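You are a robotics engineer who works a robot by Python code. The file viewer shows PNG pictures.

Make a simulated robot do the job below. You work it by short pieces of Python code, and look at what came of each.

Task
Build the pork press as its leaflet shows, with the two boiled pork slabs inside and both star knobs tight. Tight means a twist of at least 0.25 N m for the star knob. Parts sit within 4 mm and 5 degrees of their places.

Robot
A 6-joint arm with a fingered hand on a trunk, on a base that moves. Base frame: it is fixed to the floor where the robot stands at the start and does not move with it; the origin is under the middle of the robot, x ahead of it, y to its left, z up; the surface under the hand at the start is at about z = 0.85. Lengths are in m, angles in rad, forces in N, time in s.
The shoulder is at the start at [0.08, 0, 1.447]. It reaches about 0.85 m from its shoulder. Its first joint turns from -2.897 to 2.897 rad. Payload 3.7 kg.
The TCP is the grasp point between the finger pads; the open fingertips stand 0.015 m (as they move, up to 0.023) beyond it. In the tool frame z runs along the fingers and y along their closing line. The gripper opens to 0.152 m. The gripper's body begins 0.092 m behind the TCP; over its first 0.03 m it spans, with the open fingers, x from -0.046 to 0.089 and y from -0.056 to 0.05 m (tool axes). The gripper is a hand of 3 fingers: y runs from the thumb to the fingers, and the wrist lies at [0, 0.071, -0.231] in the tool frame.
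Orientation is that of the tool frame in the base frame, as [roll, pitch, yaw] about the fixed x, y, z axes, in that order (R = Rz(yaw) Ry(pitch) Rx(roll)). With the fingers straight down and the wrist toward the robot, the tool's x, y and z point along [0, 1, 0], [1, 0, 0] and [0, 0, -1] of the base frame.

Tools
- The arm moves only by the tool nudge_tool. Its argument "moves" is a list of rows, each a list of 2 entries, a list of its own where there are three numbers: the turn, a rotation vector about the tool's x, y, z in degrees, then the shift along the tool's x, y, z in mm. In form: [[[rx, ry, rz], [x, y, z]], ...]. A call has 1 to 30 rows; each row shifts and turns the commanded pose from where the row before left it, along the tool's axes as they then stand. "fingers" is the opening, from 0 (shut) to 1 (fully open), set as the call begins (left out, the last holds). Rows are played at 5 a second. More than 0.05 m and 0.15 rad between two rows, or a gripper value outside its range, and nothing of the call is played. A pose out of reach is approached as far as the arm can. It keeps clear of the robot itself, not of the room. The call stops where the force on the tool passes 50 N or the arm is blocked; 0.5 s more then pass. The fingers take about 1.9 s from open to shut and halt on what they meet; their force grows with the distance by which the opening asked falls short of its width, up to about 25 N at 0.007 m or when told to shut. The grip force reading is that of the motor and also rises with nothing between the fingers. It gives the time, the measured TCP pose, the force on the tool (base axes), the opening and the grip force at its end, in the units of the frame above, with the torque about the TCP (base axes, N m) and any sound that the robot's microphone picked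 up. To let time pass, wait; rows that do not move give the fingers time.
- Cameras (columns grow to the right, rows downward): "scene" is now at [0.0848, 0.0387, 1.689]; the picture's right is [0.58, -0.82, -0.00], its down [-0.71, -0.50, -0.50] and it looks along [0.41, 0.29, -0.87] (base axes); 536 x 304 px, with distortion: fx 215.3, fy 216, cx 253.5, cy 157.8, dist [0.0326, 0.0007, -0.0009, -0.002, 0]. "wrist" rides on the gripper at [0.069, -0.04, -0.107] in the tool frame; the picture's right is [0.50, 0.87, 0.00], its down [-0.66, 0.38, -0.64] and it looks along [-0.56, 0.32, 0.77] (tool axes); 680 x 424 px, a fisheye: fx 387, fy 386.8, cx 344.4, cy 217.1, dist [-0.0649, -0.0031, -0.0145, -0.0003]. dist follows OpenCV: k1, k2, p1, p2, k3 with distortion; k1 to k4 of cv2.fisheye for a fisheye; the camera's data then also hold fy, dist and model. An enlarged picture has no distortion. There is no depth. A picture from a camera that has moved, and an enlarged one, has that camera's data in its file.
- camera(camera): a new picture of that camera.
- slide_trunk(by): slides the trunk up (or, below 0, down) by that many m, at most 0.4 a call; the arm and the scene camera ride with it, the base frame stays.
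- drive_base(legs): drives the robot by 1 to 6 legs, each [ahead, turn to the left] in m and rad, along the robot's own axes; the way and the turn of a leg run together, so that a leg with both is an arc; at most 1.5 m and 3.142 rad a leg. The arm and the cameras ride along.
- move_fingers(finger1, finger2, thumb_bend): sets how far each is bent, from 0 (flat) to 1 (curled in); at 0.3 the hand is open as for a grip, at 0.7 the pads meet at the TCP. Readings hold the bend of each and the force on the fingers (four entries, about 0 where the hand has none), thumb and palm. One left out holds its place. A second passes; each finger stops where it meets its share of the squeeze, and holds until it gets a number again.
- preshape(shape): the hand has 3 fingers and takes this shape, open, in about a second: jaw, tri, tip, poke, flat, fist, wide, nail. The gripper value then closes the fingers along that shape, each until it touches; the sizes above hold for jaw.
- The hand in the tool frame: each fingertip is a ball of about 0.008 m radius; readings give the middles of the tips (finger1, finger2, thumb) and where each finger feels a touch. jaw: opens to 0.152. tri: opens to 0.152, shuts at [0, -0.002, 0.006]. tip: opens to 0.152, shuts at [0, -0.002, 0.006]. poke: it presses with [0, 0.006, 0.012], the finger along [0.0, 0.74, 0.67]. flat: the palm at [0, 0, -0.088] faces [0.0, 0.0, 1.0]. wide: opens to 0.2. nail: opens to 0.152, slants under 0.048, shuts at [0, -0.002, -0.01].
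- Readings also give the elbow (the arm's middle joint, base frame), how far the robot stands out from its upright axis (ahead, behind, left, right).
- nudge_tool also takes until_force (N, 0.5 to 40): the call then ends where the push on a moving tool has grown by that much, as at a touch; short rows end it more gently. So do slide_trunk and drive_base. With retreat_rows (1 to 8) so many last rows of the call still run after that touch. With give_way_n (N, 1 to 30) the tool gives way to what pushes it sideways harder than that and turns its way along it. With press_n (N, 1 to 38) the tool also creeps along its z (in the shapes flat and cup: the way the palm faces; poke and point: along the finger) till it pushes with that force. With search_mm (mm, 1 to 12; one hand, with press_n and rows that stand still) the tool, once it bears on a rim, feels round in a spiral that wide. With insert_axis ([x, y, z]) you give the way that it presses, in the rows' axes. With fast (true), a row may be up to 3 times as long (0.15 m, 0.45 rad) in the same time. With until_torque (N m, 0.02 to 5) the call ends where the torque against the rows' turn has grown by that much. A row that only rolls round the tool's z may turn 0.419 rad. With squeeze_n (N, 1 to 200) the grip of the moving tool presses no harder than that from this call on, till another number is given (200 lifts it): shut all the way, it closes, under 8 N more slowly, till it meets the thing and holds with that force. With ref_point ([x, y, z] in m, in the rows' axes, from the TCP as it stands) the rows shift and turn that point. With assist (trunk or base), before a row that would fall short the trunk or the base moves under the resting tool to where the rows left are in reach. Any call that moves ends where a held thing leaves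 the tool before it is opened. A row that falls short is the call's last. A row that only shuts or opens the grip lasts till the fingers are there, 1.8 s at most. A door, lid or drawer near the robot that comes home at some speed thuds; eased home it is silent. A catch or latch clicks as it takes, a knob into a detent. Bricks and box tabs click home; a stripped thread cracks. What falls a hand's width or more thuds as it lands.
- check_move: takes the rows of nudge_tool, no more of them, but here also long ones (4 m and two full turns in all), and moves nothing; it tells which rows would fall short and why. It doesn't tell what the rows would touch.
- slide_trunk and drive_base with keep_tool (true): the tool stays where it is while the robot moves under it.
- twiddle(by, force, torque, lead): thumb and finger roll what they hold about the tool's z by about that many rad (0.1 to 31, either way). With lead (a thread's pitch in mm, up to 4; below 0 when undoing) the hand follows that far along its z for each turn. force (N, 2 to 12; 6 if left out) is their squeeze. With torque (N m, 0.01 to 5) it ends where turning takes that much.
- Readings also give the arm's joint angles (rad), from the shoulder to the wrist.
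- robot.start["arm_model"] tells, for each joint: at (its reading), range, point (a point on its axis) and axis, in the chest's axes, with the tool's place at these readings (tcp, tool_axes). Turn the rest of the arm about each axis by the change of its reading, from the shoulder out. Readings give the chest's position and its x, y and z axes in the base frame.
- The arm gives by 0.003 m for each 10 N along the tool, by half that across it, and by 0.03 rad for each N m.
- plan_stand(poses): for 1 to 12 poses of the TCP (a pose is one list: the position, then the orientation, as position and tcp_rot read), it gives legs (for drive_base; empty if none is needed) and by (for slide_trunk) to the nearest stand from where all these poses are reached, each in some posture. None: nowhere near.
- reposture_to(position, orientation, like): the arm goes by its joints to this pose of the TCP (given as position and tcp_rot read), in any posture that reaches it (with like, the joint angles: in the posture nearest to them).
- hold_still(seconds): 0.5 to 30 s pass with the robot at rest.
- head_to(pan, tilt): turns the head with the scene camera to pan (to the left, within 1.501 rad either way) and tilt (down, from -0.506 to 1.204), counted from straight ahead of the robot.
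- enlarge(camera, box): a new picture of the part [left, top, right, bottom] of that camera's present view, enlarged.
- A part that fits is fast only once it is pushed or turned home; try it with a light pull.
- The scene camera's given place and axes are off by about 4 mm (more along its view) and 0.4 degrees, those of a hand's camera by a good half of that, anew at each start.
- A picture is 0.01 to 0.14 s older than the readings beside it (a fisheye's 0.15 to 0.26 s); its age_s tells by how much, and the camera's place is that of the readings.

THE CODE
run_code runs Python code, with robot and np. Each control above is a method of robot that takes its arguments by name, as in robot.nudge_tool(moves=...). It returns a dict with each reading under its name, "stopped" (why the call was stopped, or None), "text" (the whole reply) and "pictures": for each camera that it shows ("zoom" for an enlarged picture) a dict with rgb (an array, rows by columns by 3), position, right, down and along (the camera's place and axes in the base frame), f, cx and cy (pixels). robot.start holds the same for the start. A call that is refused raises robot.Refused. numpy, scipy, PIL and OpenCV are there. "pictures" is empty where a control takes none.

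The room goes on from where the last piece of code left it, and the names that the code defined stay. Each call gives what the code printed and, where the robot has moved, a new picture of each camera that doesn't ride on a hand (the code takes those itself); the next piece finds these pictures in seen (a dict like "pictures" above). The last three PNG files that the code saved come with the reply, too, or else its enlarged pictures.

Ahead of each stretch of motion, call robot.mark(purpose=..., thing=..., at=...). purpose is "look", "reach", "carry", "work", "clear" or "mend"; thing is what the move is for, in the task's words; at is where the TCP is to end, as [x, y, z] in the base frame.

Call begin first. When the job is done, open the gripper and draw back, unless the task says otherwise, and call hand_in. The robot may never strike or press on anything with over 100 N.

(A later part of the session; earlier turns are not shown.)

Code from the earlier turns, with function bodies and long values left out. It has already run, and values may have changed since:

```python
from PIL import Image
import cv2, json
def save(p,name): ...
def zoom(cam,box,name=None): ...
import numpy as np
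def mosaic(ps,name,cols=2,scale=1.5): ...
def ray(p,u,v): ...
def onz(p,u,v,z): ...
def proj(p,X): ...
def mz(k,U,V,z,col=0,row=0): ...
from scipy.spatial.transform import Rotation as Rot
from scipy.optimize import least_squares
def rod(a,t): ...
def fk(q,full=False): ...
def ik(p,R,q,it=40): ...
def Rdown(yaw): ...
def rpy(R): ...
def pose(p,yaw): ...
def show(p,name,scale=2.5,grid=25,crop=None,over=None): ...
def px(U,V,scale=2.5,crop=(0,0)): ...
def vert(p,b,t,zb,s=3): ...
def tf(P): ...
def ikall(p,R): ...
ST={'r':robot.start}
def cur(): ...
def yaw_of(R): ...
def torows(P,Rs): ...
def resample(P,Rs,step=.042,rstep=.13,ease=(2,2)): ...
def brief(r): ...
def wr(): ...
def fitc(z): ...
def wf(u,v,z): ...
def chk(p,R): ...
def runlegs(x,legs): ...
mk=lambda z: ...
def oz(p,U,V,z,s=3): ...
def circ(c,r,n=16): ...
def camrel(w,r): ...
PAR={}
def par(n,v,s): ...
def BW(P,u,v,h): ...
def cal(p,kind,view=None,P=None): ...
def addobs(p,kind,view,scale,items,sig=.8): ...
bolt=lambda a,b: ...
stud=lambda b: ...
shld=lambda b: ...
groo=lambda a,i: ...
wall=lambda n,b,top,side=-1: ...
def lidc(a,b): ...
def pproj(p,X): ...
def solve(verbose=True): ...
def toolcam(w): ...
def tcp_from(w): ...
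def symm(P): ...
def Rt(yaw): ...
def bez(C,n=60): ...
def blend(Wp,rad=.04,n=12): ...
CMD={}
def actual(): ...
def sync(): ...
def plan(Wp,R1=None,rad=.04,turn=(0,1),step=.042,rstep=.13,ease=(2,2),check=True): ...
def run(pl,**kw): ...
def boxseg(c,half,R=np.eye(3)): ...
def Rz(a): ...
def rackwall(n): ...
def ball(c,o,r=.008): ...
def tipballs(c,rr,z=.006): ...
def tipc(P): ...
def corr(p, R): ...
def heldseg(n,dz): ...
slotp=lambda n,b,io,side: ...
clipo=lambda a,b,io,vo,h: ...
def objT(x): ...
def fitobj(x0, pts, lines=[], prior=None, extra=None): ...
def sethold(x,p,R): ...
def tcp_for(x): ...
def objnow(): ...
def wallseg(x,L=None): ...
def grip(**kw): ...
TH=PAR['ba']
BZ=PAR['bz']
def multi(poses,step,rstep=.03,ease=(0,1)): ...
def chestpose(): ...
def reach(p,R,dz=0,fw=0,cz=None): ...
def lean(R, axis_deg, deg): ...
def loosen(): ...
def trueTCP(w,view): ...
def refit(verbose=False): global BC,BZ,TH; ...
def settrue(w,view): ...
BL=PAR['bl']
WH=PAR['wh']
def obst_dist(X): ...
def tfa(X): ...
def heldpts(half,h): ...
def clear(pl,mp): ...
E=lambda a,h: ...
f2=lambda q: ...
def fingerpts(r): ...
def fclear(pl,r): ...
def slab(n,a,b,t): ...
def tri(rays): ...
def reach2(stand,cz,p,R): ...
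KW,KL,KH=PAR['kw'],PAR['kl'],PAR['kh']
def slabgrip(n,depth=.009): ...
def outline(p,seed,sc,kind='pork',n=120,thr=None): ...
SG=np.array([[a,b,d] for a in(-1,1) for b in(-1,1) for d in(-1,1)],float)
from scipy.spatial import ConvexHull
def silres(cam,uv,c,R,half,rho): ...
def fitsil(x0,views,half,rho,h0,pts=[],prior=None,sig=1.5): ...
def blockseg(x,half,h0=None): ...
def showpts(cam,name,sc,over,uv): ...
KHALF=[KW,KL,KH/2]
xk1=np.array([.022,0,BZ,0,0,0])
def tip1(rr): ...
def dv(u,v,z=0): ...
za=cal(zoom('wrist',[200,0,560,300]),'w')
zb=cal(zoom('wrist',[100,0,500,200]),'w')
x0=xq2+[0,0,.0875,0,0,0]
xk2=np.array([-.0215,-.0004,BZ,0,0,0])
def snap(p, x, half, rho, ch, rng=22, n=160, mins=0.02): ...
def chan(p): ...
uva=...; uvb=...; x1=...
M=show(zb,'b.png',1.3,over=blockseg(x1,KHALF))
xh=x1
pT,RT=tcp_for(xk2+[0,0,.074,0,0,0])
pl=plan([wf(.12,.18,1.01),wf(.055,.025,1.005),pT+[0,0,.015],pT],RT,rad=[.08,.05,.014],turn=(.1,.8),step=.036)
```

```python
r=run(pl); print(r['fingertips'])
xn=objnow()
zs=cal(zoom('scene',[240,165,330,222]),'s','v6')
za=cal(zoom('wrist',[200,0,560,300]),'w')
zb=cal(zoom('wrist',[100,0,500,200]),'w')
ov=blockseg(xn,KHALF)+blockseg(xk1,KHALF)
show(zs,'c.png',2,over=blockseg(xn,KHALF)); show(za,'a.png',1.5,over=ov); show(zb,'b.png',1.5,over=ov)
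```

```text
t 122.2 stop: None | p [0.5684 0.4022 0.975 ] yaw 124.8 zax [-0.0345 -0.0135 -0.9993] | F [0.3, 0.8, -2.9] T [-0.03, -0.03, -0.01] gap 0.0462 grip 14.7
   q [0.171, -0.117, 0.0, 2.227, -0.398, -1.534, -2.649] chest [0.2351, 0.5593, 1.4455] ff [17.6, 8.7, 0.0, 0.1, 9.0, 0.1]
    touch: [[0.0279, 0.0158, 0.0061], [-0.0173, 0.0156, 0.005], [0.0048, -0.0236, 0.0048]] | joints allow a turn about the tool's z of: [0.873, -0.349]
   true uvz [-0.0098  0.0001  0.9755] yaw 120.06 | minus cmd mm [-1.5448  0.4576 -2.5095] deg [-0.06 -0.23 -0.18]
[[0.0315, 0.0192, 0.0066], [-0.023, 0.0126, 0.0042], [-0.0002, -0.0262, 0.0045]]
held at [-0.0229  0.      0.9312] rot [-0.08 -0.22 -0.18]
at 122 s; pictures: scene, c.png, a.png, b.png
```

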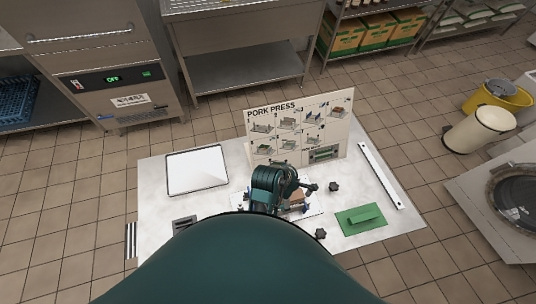

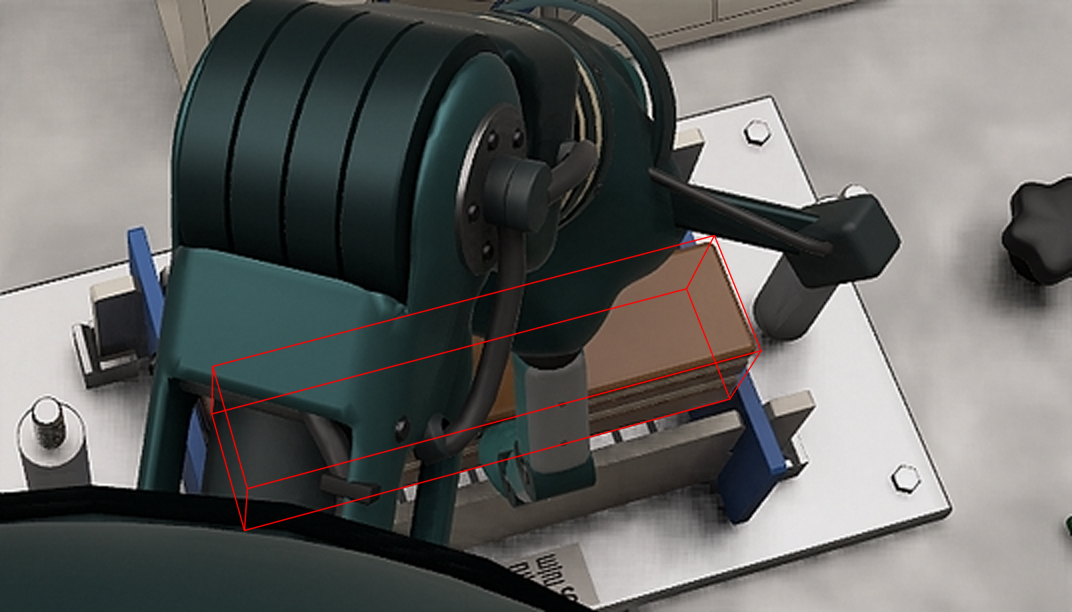

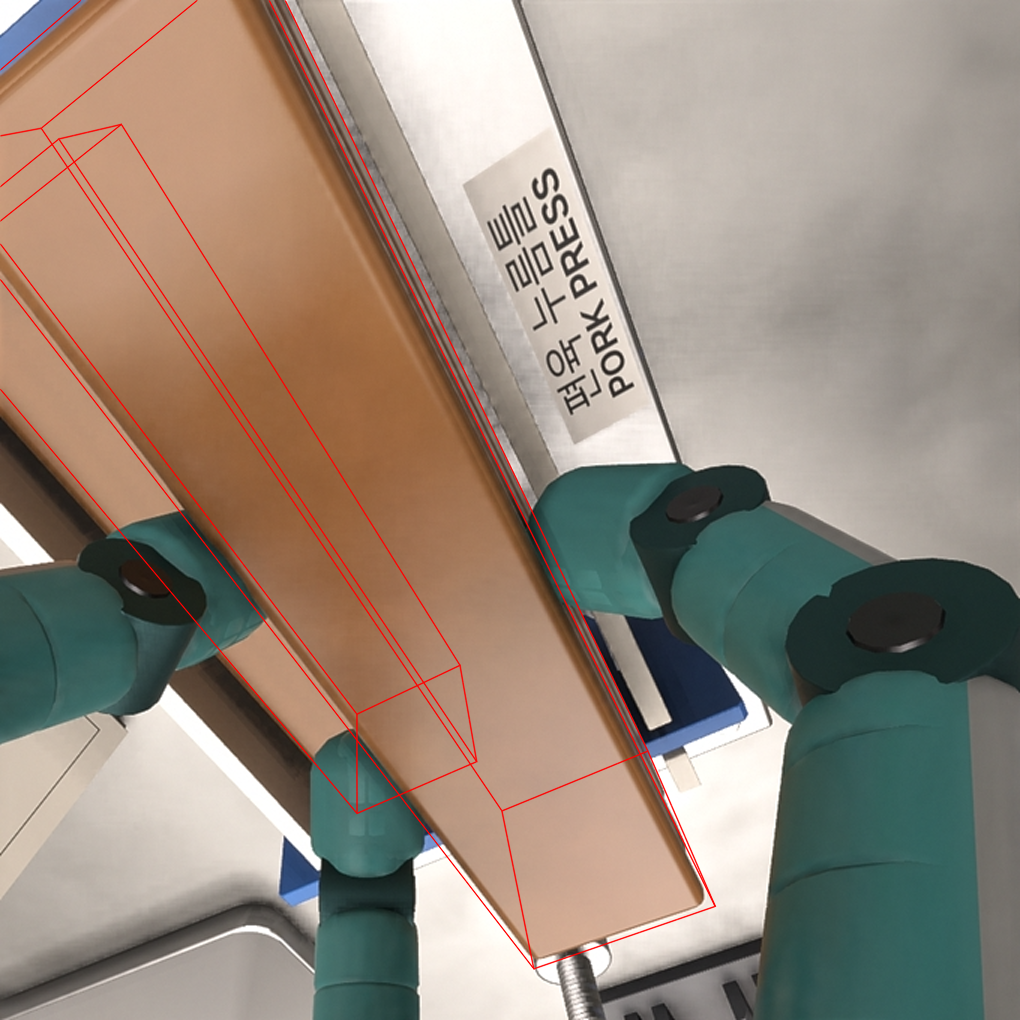

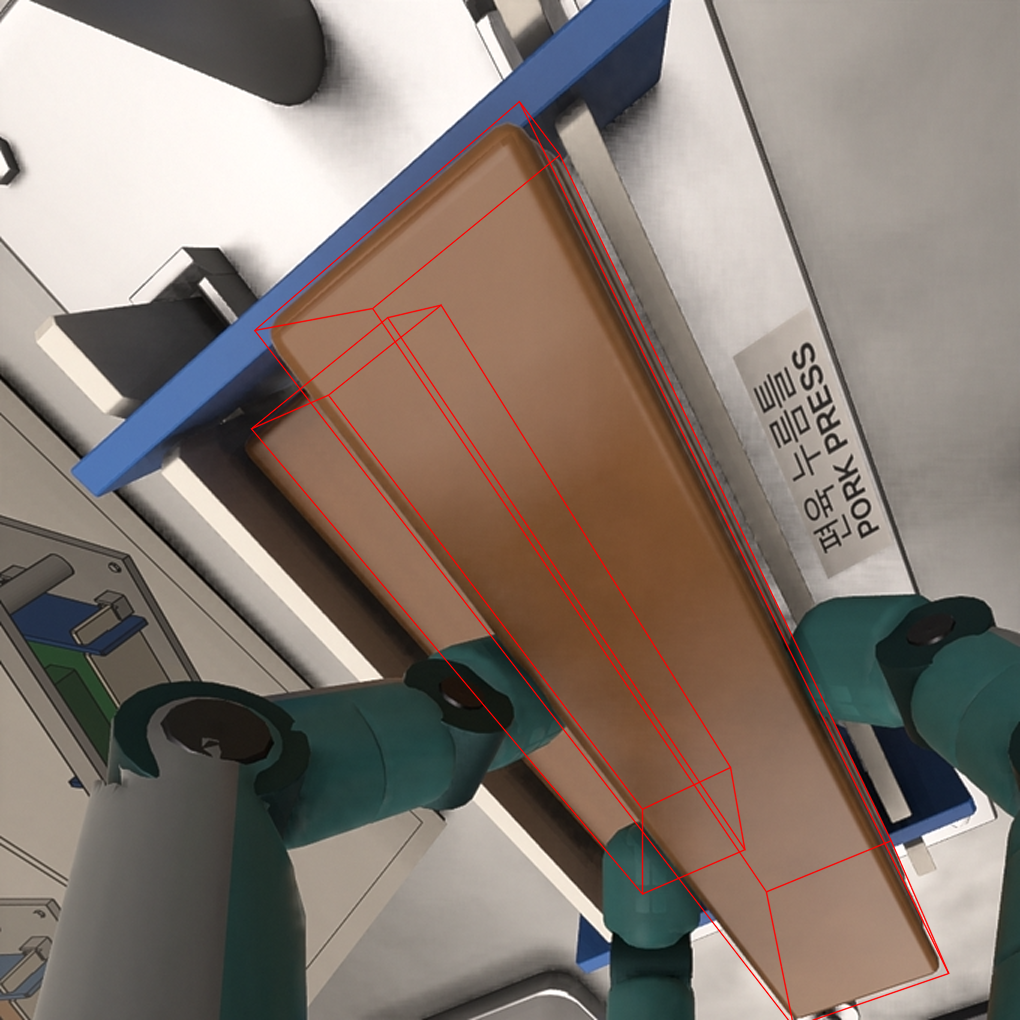

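```python
def boxmodel():
    s=wallseg(np.array([-.0488,0,BZ,0,0,0]))+wallseg(np.array([.0495,0,BZ,0,0,0]))
    s+=wallseg(np.array([0,.0907,BZ,0,0,np.pi/2]),BL)+wallseg(np.array([0,-.0916,BZ,0,0,np.pi/2]),BL)
    for b in(-1,1):
        for rad,h in((.012,0),(.012,PAR['ph']),(.005,PAR['sh'])):
            s.append(np.array([wf(rad*np.cos(t),b*PAR['pv']+rad*np.sin(t),BZ+h) for t in np.linspace(0,2*np.pi,17)]))
    return s
show(za,'a.png',1.5,over=boxmodel()); show(zb,'b.png',1.5,over=boxmodel()); show(zs,'c.png',2,over=boxmodel())
```

```text
at 122 s; pictures: a.png, b.png, c.png
```

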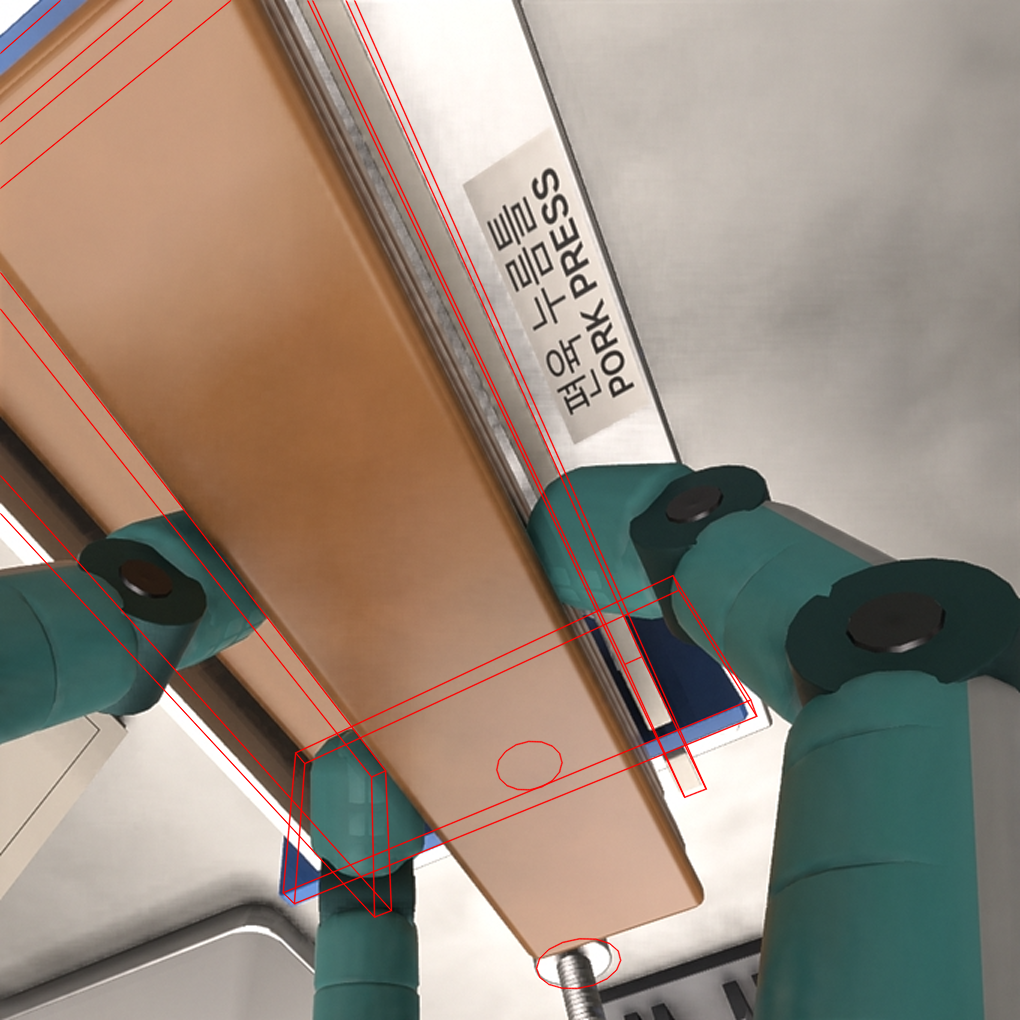

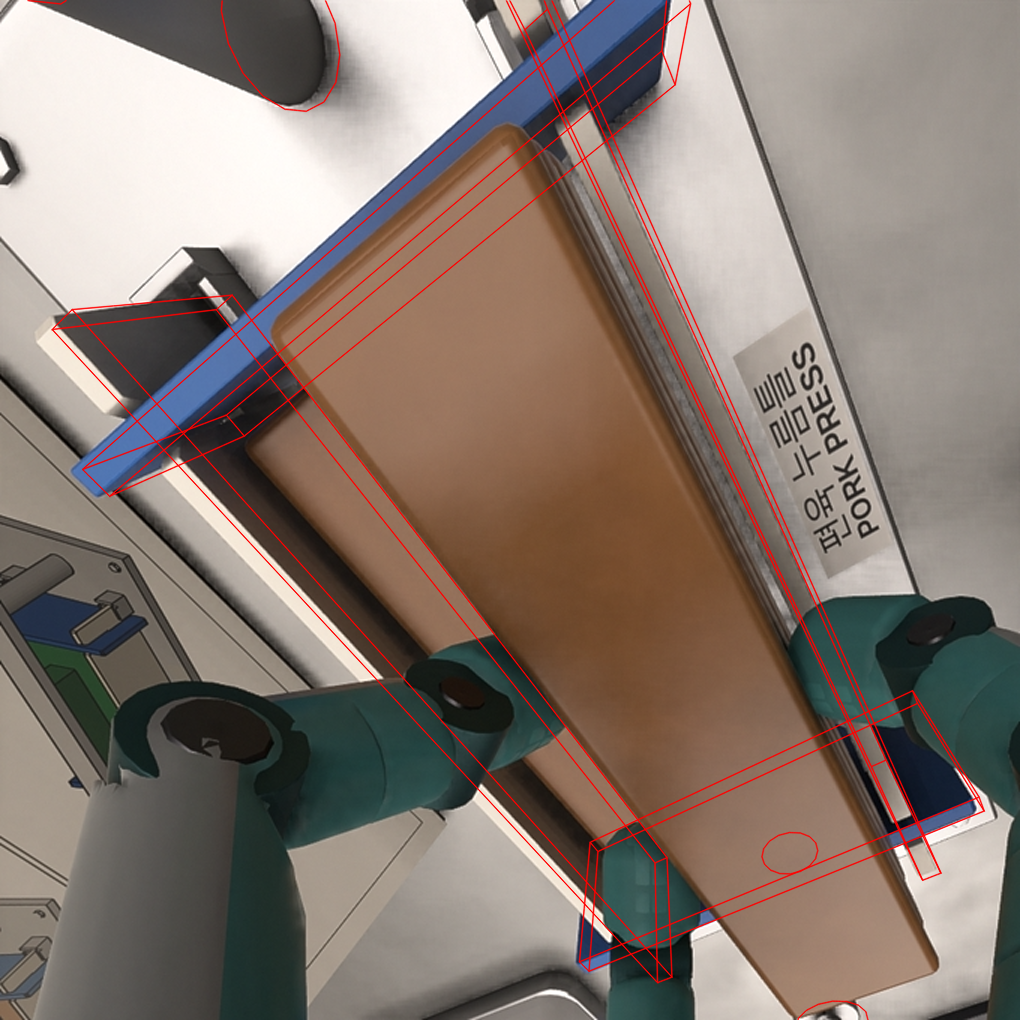

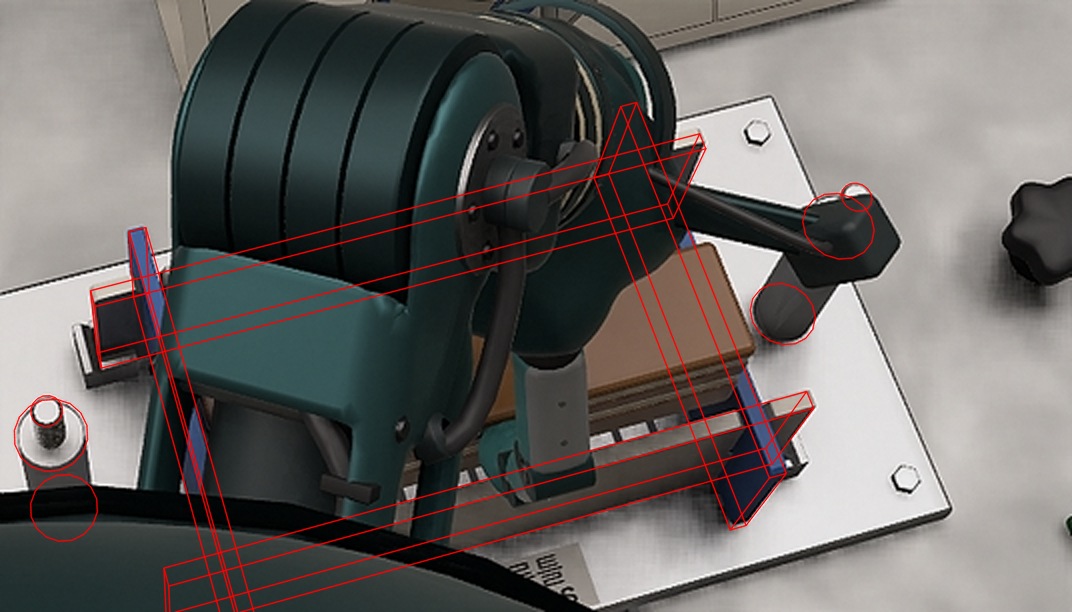

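```python
def fitcam(items,prior=(.002,.002,.002,.004,.004,.004)):
    # items: (cam,scale,[(uvz,(U,V))],sig); returns rigid correction of the hand: true = D(read)
    c0=np.array(items[0][0]['position'])
    def mv(cam,x):
        Rr=Rot.from_rotvec(x[3:]).as_matrix(); q=dict(cam)
        q['position']=c0+x[:3]+Rr@(np.array(cam['position'])-c0)
        for k in('right','down','along'): q[k]=Rr@np.array(cam[k])
        return q
    def res(x):
        return np.concatenate([((pproj(mv(cam,x),np.array([wf(*m) for m,_ in it]))-np.array([px(*q,sc) for _,q in it]))/sg).ravel() for cam,sc,it,sg in items]+[x/np.array(prior)])
    s=least_squares(res,np.zeros(6),x_scale=1e-3,loss='soft_l1',f_scale=2); x=s.x
    Rr=Rot.from_rotvec(x[3:]).as_matrix(); print('rms %.2f'%np.sqrt((res(x)**2).mean()),'rot',np.degrees(x[3:]).round(2))
    return (lambda cam:mv(cam,x)),(lambda p,R:(c0+x[:3]+Rr@(p-c0),Rr@R))
ZT=BZ+WH
it=[((.0697,-.0943,ZT),(72,471)),((.0697,-.0889,ZT),(97,497)),((.0522,-.1117,ZT),(36,335)),((.0468,-.1117,ZT),(55,316)),((-.0697,-.0889,BZ),(661,82)),
    ((-.0697,.088,ZT),(970,797)),((-.0697,.0934,ZT),(975,810)),((-.0461,.1117,ZT),(920,875)),((-.0515,.1117,ZT),(936,869)),((.0697,.088,ZT),(577,960)),((.0697,.0934,ZT),(585,970))]
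mvc,mvp=fitcam([(zb,1.5,it,1.5)])
pt,Rtr=mvp(ST['p'],ST['R']); print('true-read',(tf(pt)-tf(ST['p']))*1000)
keep=(ST['p'].copy(),ST['R'].copy()); ST['p'],ST['R']=pt,Rtr; xn=objnow()
show(mvc(zb),'b.png',1.5,over=boxmodel()+blockseg(xk1,KHALF))
```

```text
rms 0.72 rot [ 0.25  0.11 -0.29]
true-read [-1.7271  0.9113 -0.3115]
held at [-0.0247  0.0012  0.9309] rot [ 0.18 -0.14 -0.47]
at 122 s; pictures: b.png
```

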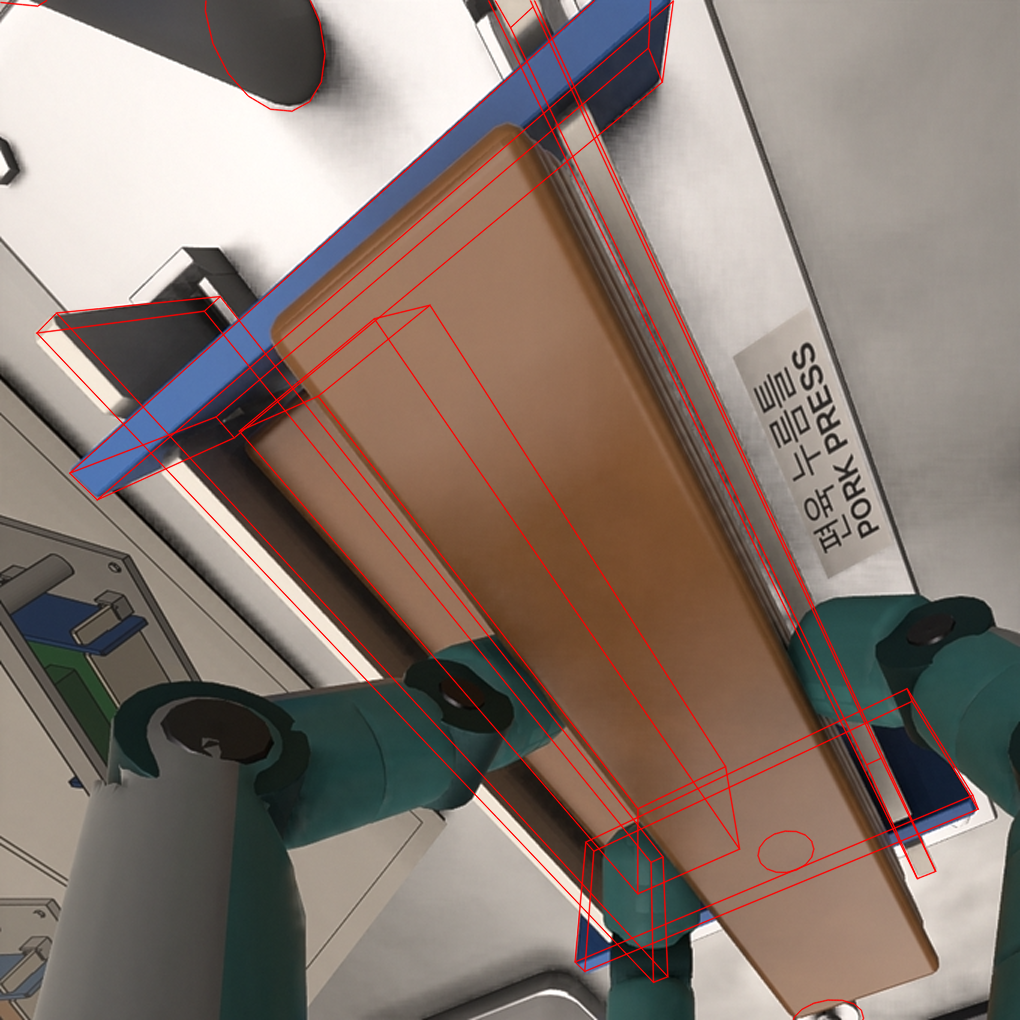

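```python
xk2=np.array([-.0215,-.0004,BZ,0,0,0])
pa,Ra=corr(*tcp_for(np.r_[xk2[:2],.928,0,0,0])); pb,Rb=corr(*tcp_for(np.r_[xk2[:2],.8985,0,0,0]))
off=(pt-keep[0])
robot.mark(purpose='carry',thing='second pork slab',at=[float(x) for x in pb])
pl=multi([(pa,Ra),(pb,Rb)],.005,ease=(1,1))
r=run(pl,until_force=4); print(r['fingertips'])
zb=cal(zoom('wrist',[100,0,500,200]),'w')
zs=cal(zoom('scene',[240,165,330,222]),'s','v6')
xn=objnow()
show(zb,'b.png',1.5,over=boxmodel()); show(zs,'c.png',2,over=blockseg(xn,KHALF))
```

```text
t 124.3 stop: None | p [0.5734 0.4002 0.943 ] yaw 125.4 zax [-0.0337 -0.0147 -0.9993] | F [-0.6, 0.5, -2.8] T [0.01, -0.04, 0.0] gap 0.0459 grip 15.4
   q [0.176, -0.14, 0.0, 2.119, -0.396, -1.407, -2.608] chest [0.235, 0.5595, 1.4456] ff [17.8, 8.8, 0.1, 0.1, 9.1, 0.0]
    touch: [[0.0273, 0.016, 0.0066], [-0.019, 0.0161, 0.005], [0.0045, -0.0234, 0.0054]] | joints allow a turn about the tool's z of: [1.047, -0.349]
   true uvz [-0.007  -0.0012  0.9426] yaw 120.41 | minus cmd mm [-2.0055  0.5855 -3.0263] deg [ 0.09 -0.36 -0.3 ]
[[0.0315, 0.0192, 0.0066], [-0.023, 0.0126, 0.0042], [-0.0002, -0.0262, 0.0045]]
held at [-0.0201 -0.0013  0.8982] rot [-0.12 -0.23  0.17]
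at 124 s; pictures: scene, b.png, c.png
```

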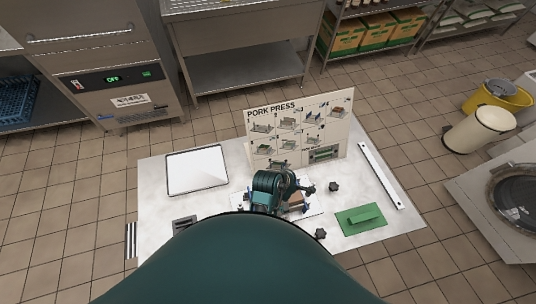

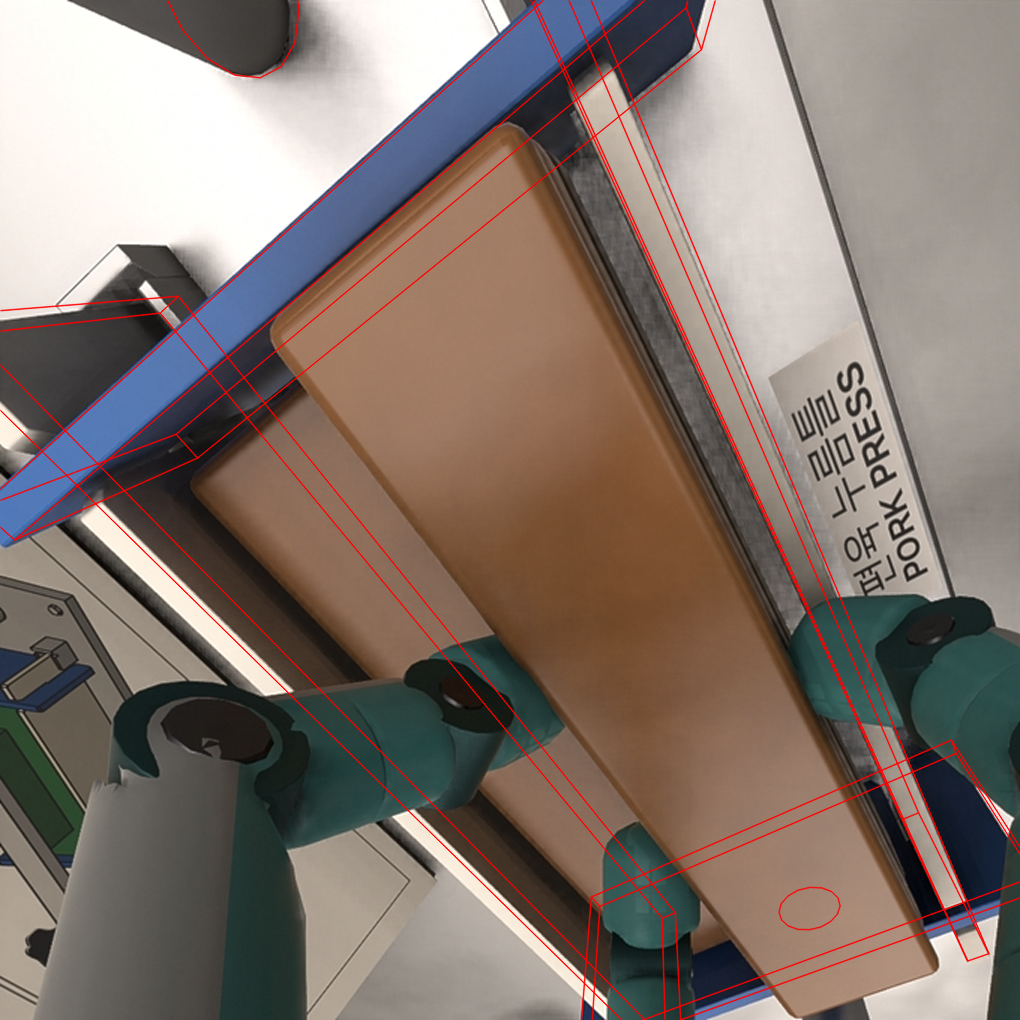

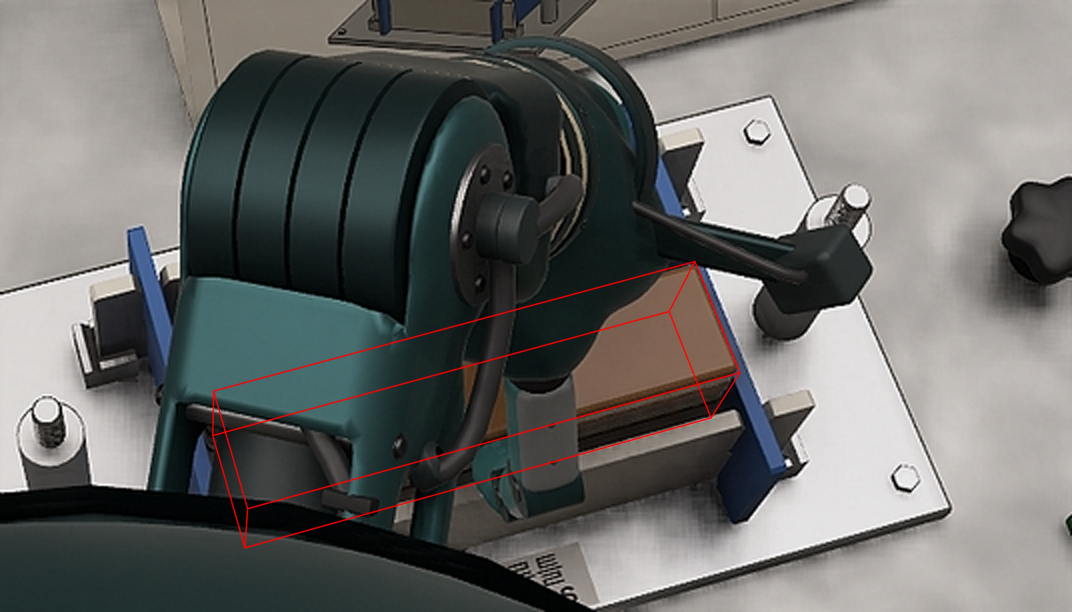

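```python
robot.mark(purpose='clear',thing='second pork slab',at=[float(x) for x in CMD['p']])
r=brief(robot.move_fingers(finger1=0.45,finger2=0.49,thumb_bend=0.48)); print(r['fingertips'],r['bend'])
ST['p'],ST['R'],ST['w']=actual()
zb=cal(zoom('wrist',[100,0,500,200]),'w')
zs=cal(zoom('scene',[240,165,330,222]),'s','v6')
xk2=np.array([-.022,-.0004,BZ,0,0,0])
show(zb,'b.png',1.5,over=blockseg(xk2,KHALF)+blockseg(xk1,KHALF)); show(zs,'c.png',2,over=blockseg(xk2,KHALF))
```

```text
t 125.4 stop: None | p [0.5714 0.4    0.9428] yaw 125.3 zax [-0.0341 -0.0124 -0.9993] | F [-0.3, 0.1, -0.8] T [0.03, 0.0, 0.02] gap 0.0756 grip 0.0
   q [0.178, -0.141, 0.0, 2.119, -0.396, -1.407, -2.609] chest [0.2347, 0.5597, 1.4456] ff [0.0, 0.0, 0.0, 0.0, 0.0, 0.1]
    mean force: [-0.1, -0.07, -1.14]
[[0.048, 0.0277, 0.0061], [-0.0408, 0.024, 0.0057], [-0.0004, -0.0491, 0.0056]] [0.45, 0.49, 0.48]
at 125 s; pictures: scene, b.png, c.png
```

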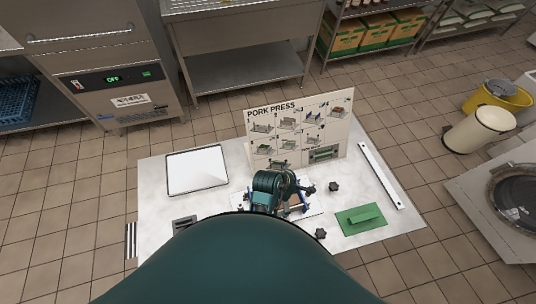

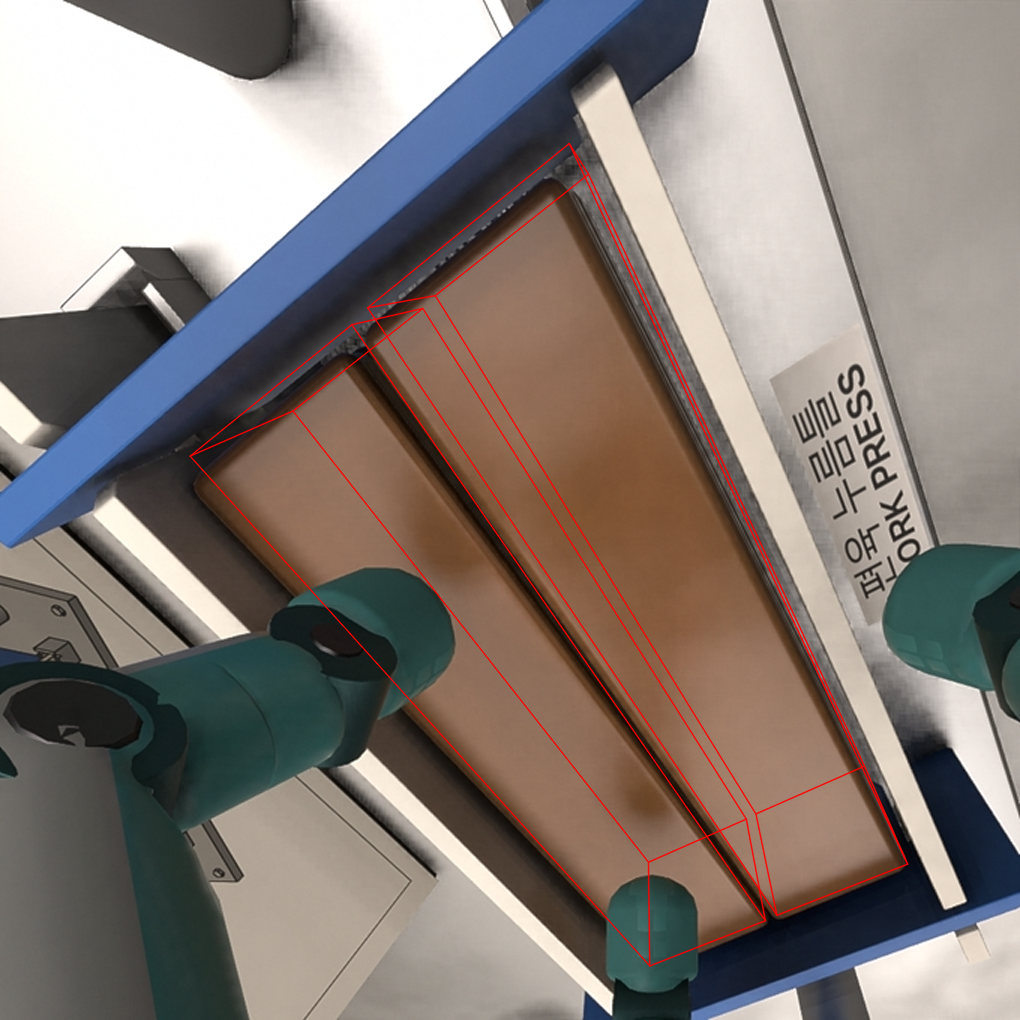

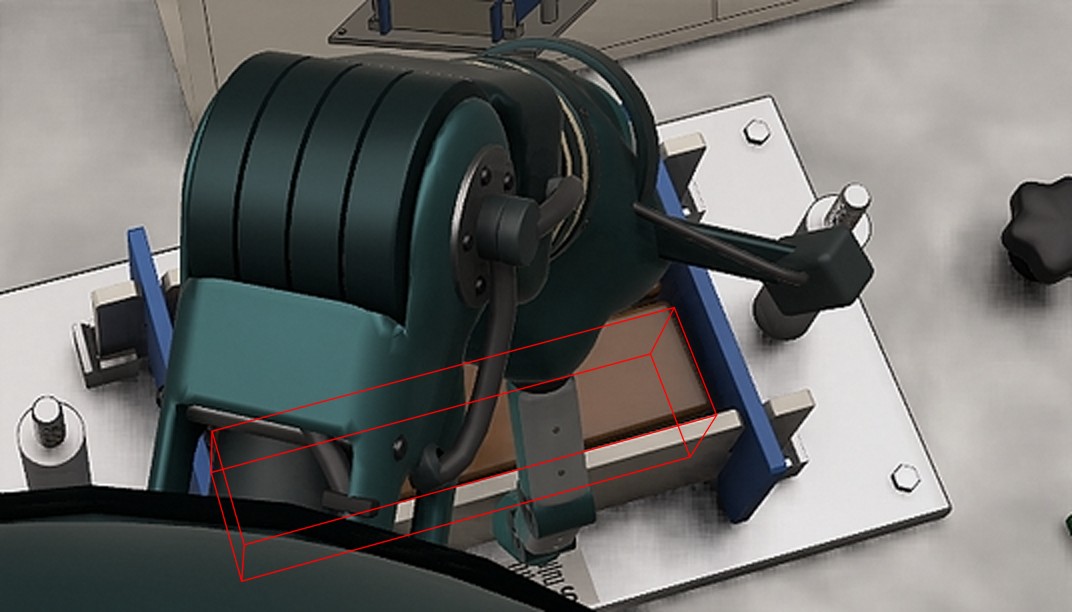

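```python
zc1=cal(zoom('wrist',[130,0,430,130]),'w'); zc2=cal(zoom('wrist',[380,130,540,290]),'w')
show(zc1,'a.png',1.5); show(zc2,'b.png',1.5); show(zb,'c.png',1.5,over=boxmodel())
```

```text
at 125 s; pictures: a.png, b.png, c.png
```

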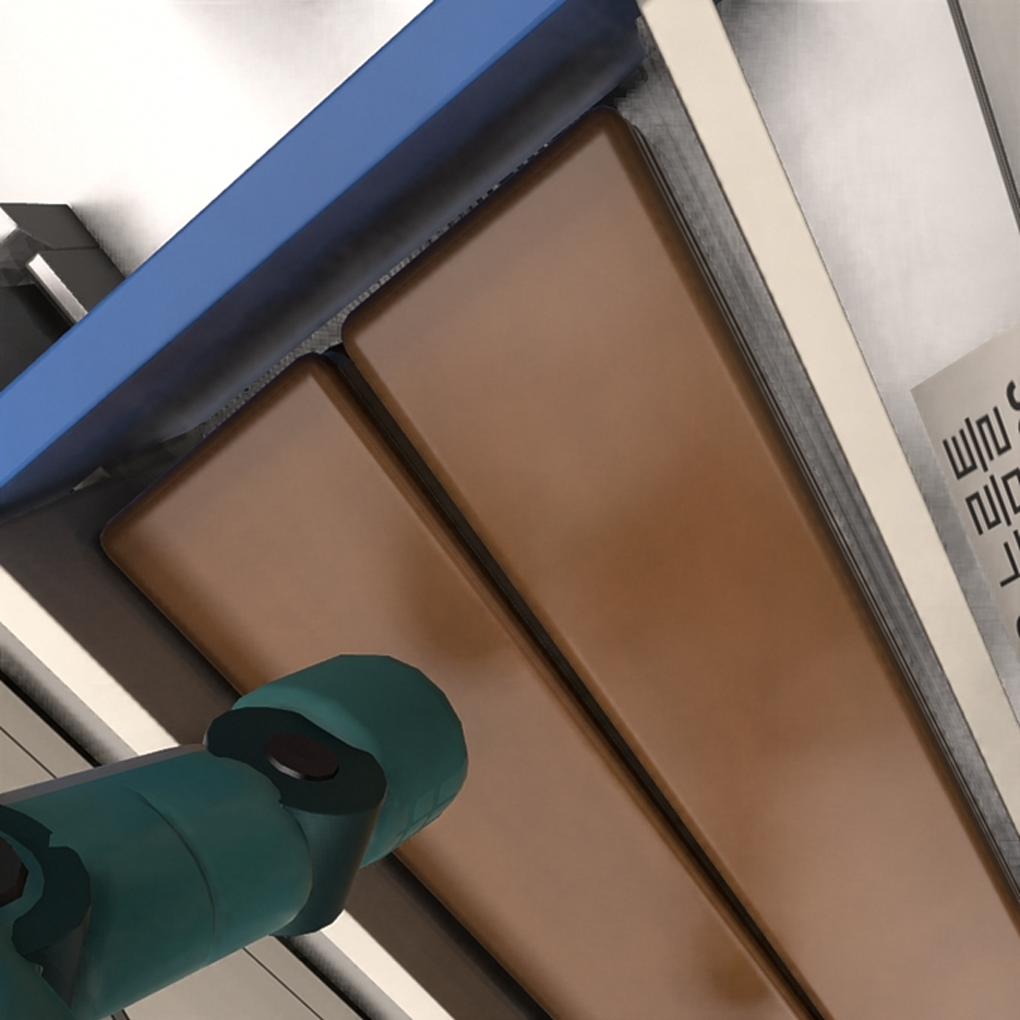

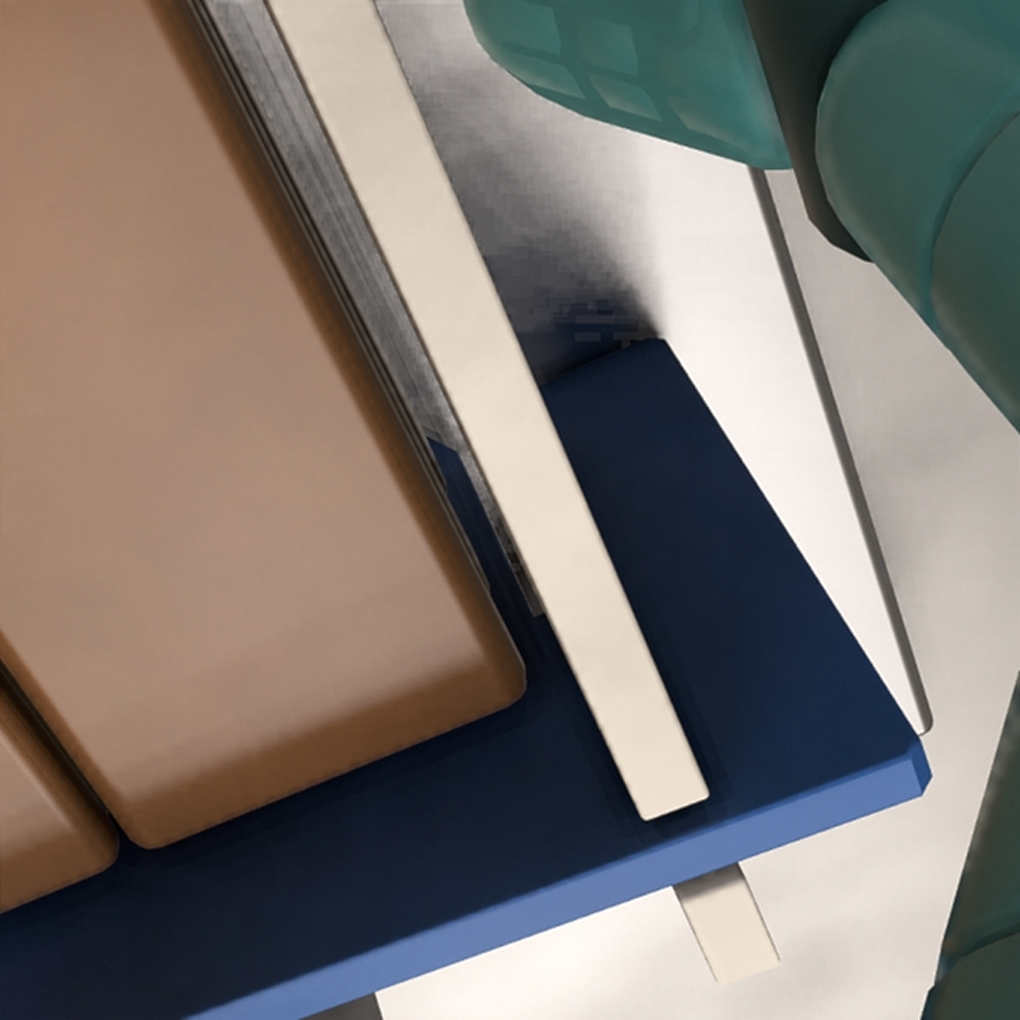

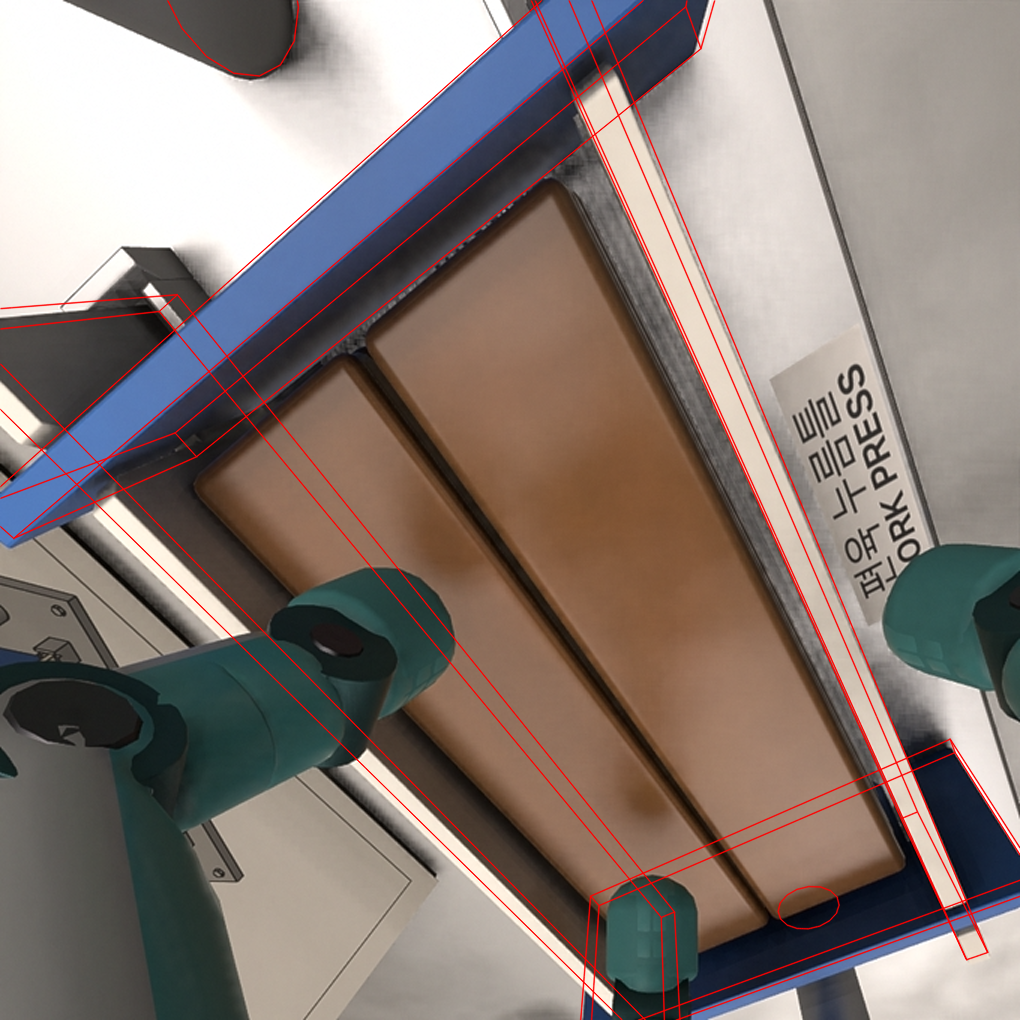

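```python
it1=[((.0690,-.0886,ZT),(12,547)),((-.0697,-.0889,BZ),(697,53)),((-.0697,.088,BZ),(948,747))]
it2=[((-.0697,.088,BZ),(664,339)),((-.0685,.088,ZT),(912,752)),((-.0685,.0937,ZT),(922,797)),((-.0461,.1117,ZT),(717,982)),((-.0515,.1117,ZT),(780,961))]
mvc,mvp=fitcam([(zb,1.5,it1,1.0),(zc2,1.5,it2,2.5)])
pt,Rtr=mvp(ST['p'],ST['R']); print('true-read',(tf(pt)-tf(ST['p']))*1000)
zbt=mvc(zb); c1=mvc(zc1); c2=mvc(zc2)
P_=lambda L:np.array([px(*q,1.5) for q in L])
v2=[(c1,P_([(370,296),(450,230),(580,118),(360,380),(520,592),(700,848),(800,985),(660,170),(760,372),(900,652)])),(c2,P_([(200,835),(350,775),(490,714),(30,702),(90,785),(250,105),(400,400)]))]
xs2_=fitsil(xk2,v2,KHALF,.003,KHALF[2],prior=np.array([.004,.004,.001,.002,.002,.05]))
v1=[(c1,P_([(130,503),(200,440),(290,366),(130,583),(230,688),(420,880),(530,998)])),(c2,P_([(20,905),(90,876)]))]
xs1_=fitsil(xk1,v1,KHALF,.003,KHALF[2],prior=np.array([.004,.004,.001,.002,.002,.05]))
show(zbt,'c.png',1.5,over=boxmodel()+blockseg(xs2_,KHALF)+blockseg(xs1_,KHALF))
```

```text
rms 1.20 rot [-0.02  0.07 -0.11]
true-read [-0.4542 -1.0208 -2.2981]
pos [-0.02    0.0002  0.8601] +- [0.0001 0.0002 0.0003] rot deg [-0.05  0.13  0.96] +- [0.12 0.13 0.13] rest [] rms 0.98 max 2.2
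pos [0.024  0.0012 0.8596] +- [0.0004 0.0002 0.0003] rot deg [-0.01  0.    1.64] +- [0.11 0.11 0.41] rest [] rms 0.37 max 0.9
at 125 s; pictures: c.png
```

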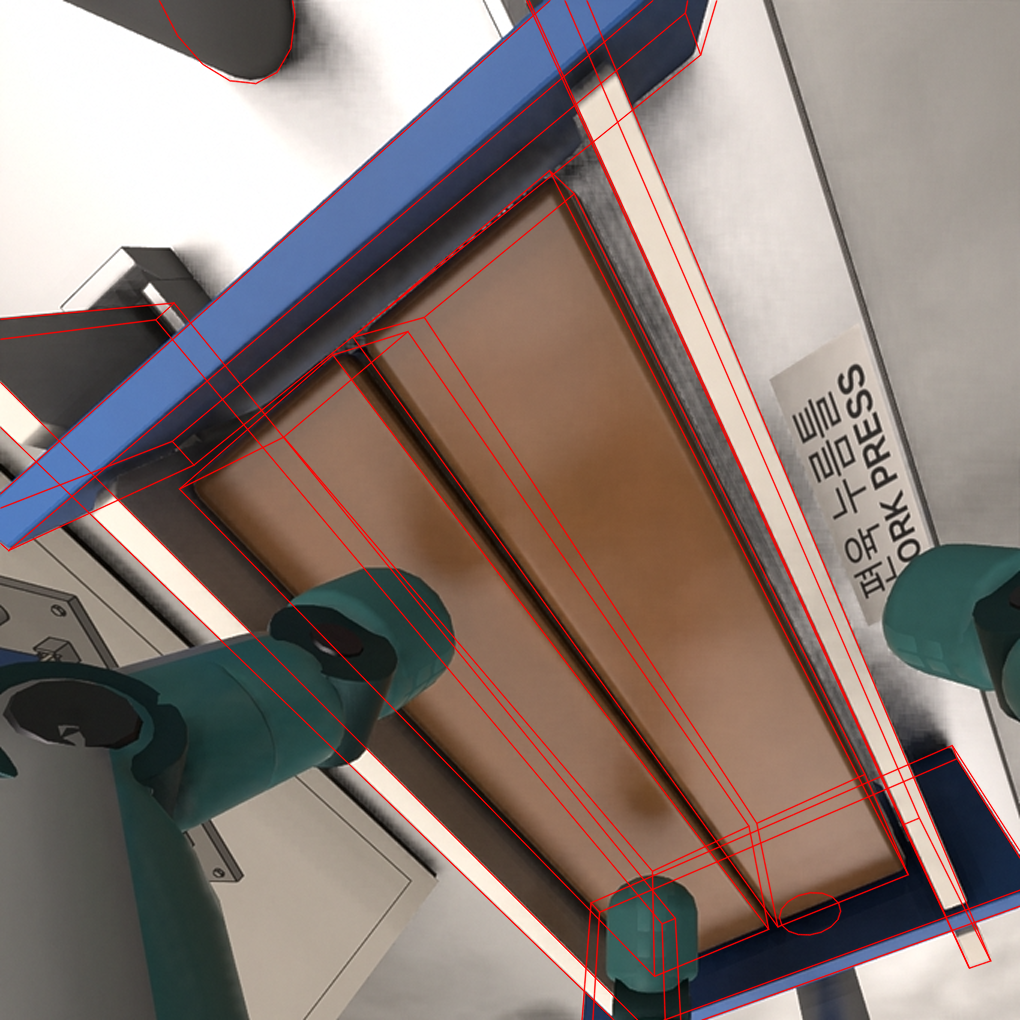

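```python
import time
t0=time.time()
def yawset(r,dz,ys=range(60,301,5)):
    out=[]
    for y in ys:
        q=ikall(np.array([.08+r,0,-dz]),Rdown(y))
        out.append(q is not None)
    ys=list(ys); seg=[]; s=None
    for y,o in zip(ys+[999],out+[False]):
        if o and s is None: s=y
        if not o and s is not None: seg.append((s,y_)); s=None
        y_=y
    return seg
for dz in(.30,.38,.46,.52,.58):
    print(dz,[(r,yawset(r,dz,range(60,181,5))) for r in(.2,.28,.36,.44,.52,.60,.66)],round(time.time()-t0))
```

```text
0.3 [(0.2, []), (0.28, []), (0.36, []), (0.44, [(135, 165)]), (0.52, [(105, 165)]), (0.6, [(95, 170)]), (0.66, [(145, 170)])] 24
0.38 [(0.2, []), (0.28, [(135, 170)]), (0.36, [(120, 170)]), (0.44, [(105, 170)]), (0.52, [(85, 170)]), (0.6, [(105, 170)]), (0.66, [])] 42
0.46 [(0.2, [(110, 170)]), (0.28, [(105, 170)]), (0.36, [(100, 170)]), (0.44, [(85, 170)]), (0.52, [(60, 170)]), (0.6, [(125, 170)]), (0.66, [])] 55
0.52 [(0.2, [(95, 175)]), (0.28, [(90, 170)]), (0.36, [(80, 170)]), (0.44, [(65, 170)]), (0.52, [(85, 170)]), (0.6, [(165, 175)]), (0.66, [])] 67
0.58 [(0.2, [(75, 175)]), (0.28, [(70, 175)]), (0.36, [(60, 170)]), (0.44, [(60, 170)]), (0.52, [(115, 175)]), (0.6, []), (0.66, [])] 79
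at 125 s; pictures: none, as the robot has not moved
```

```python
import os,glob
print(sorted(glob.glob('*.png')))
def sim(legs,s=(-.330,.185,-15.2)):
    u,v,h=s[0],s[1],np.radians(s[2]); out=[(u,v,h)]
    for d,t in legs:
        for i in range(10):
            h+=t/20; u+=d/10*np.cos(h); v+=d/10*np.sin(h); h+=t/20; out.append((u,v,h))
    return np.array(out)
x,y,hd=ST['r']['robot x, y, heading']; s0=(*tf(np.array([x,y,0]))[:2],np.degrees(hd-TH)); print(s0)
legs=[[-.17,0],[0,np.radians(-72)],[.22,0],[.10,np.radians(57)]]
S=sim(legs,s0); print(S[::10,:2],np.degrees(S[::10,2]))
circ=lambda u,v,r,z:np.array([wf(u+r*np.cos(t),v+r*np.sin(t),z) for t in np.linspace(0,2*np.pi,25)])
ov=[circ(u,v,.28,0) for u,v,h in S[::10]]
p0=robot.start['pictures']['scene']; show(p0,'a.png',2.2,over=ov)
p1=robot.start['pictures'].get('wrist')
if p1: show(p1,'b.png',1.6)
```

```text
['a.png', 'b.png', 'c.png', 'm1.png', 'm2.png', 'w0.png', 'z1.png', 'z2.png', 'z3.png']
(np.float64(-0.32836263975942875), np.float64(0.18673952772698), np.float64(-15.18542881638217))
[[-0.3284  0.1867]
 [-0.4924  0.2313]
 [-0.4924  0.2313]
 [-0.4816  0.0115]
 [-0.4317 -0.0705]] [-15.1854 -15.1854 -87.1854 -87.1854 -30.1854]
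at 125 s; pictures: a.png, b.png
```

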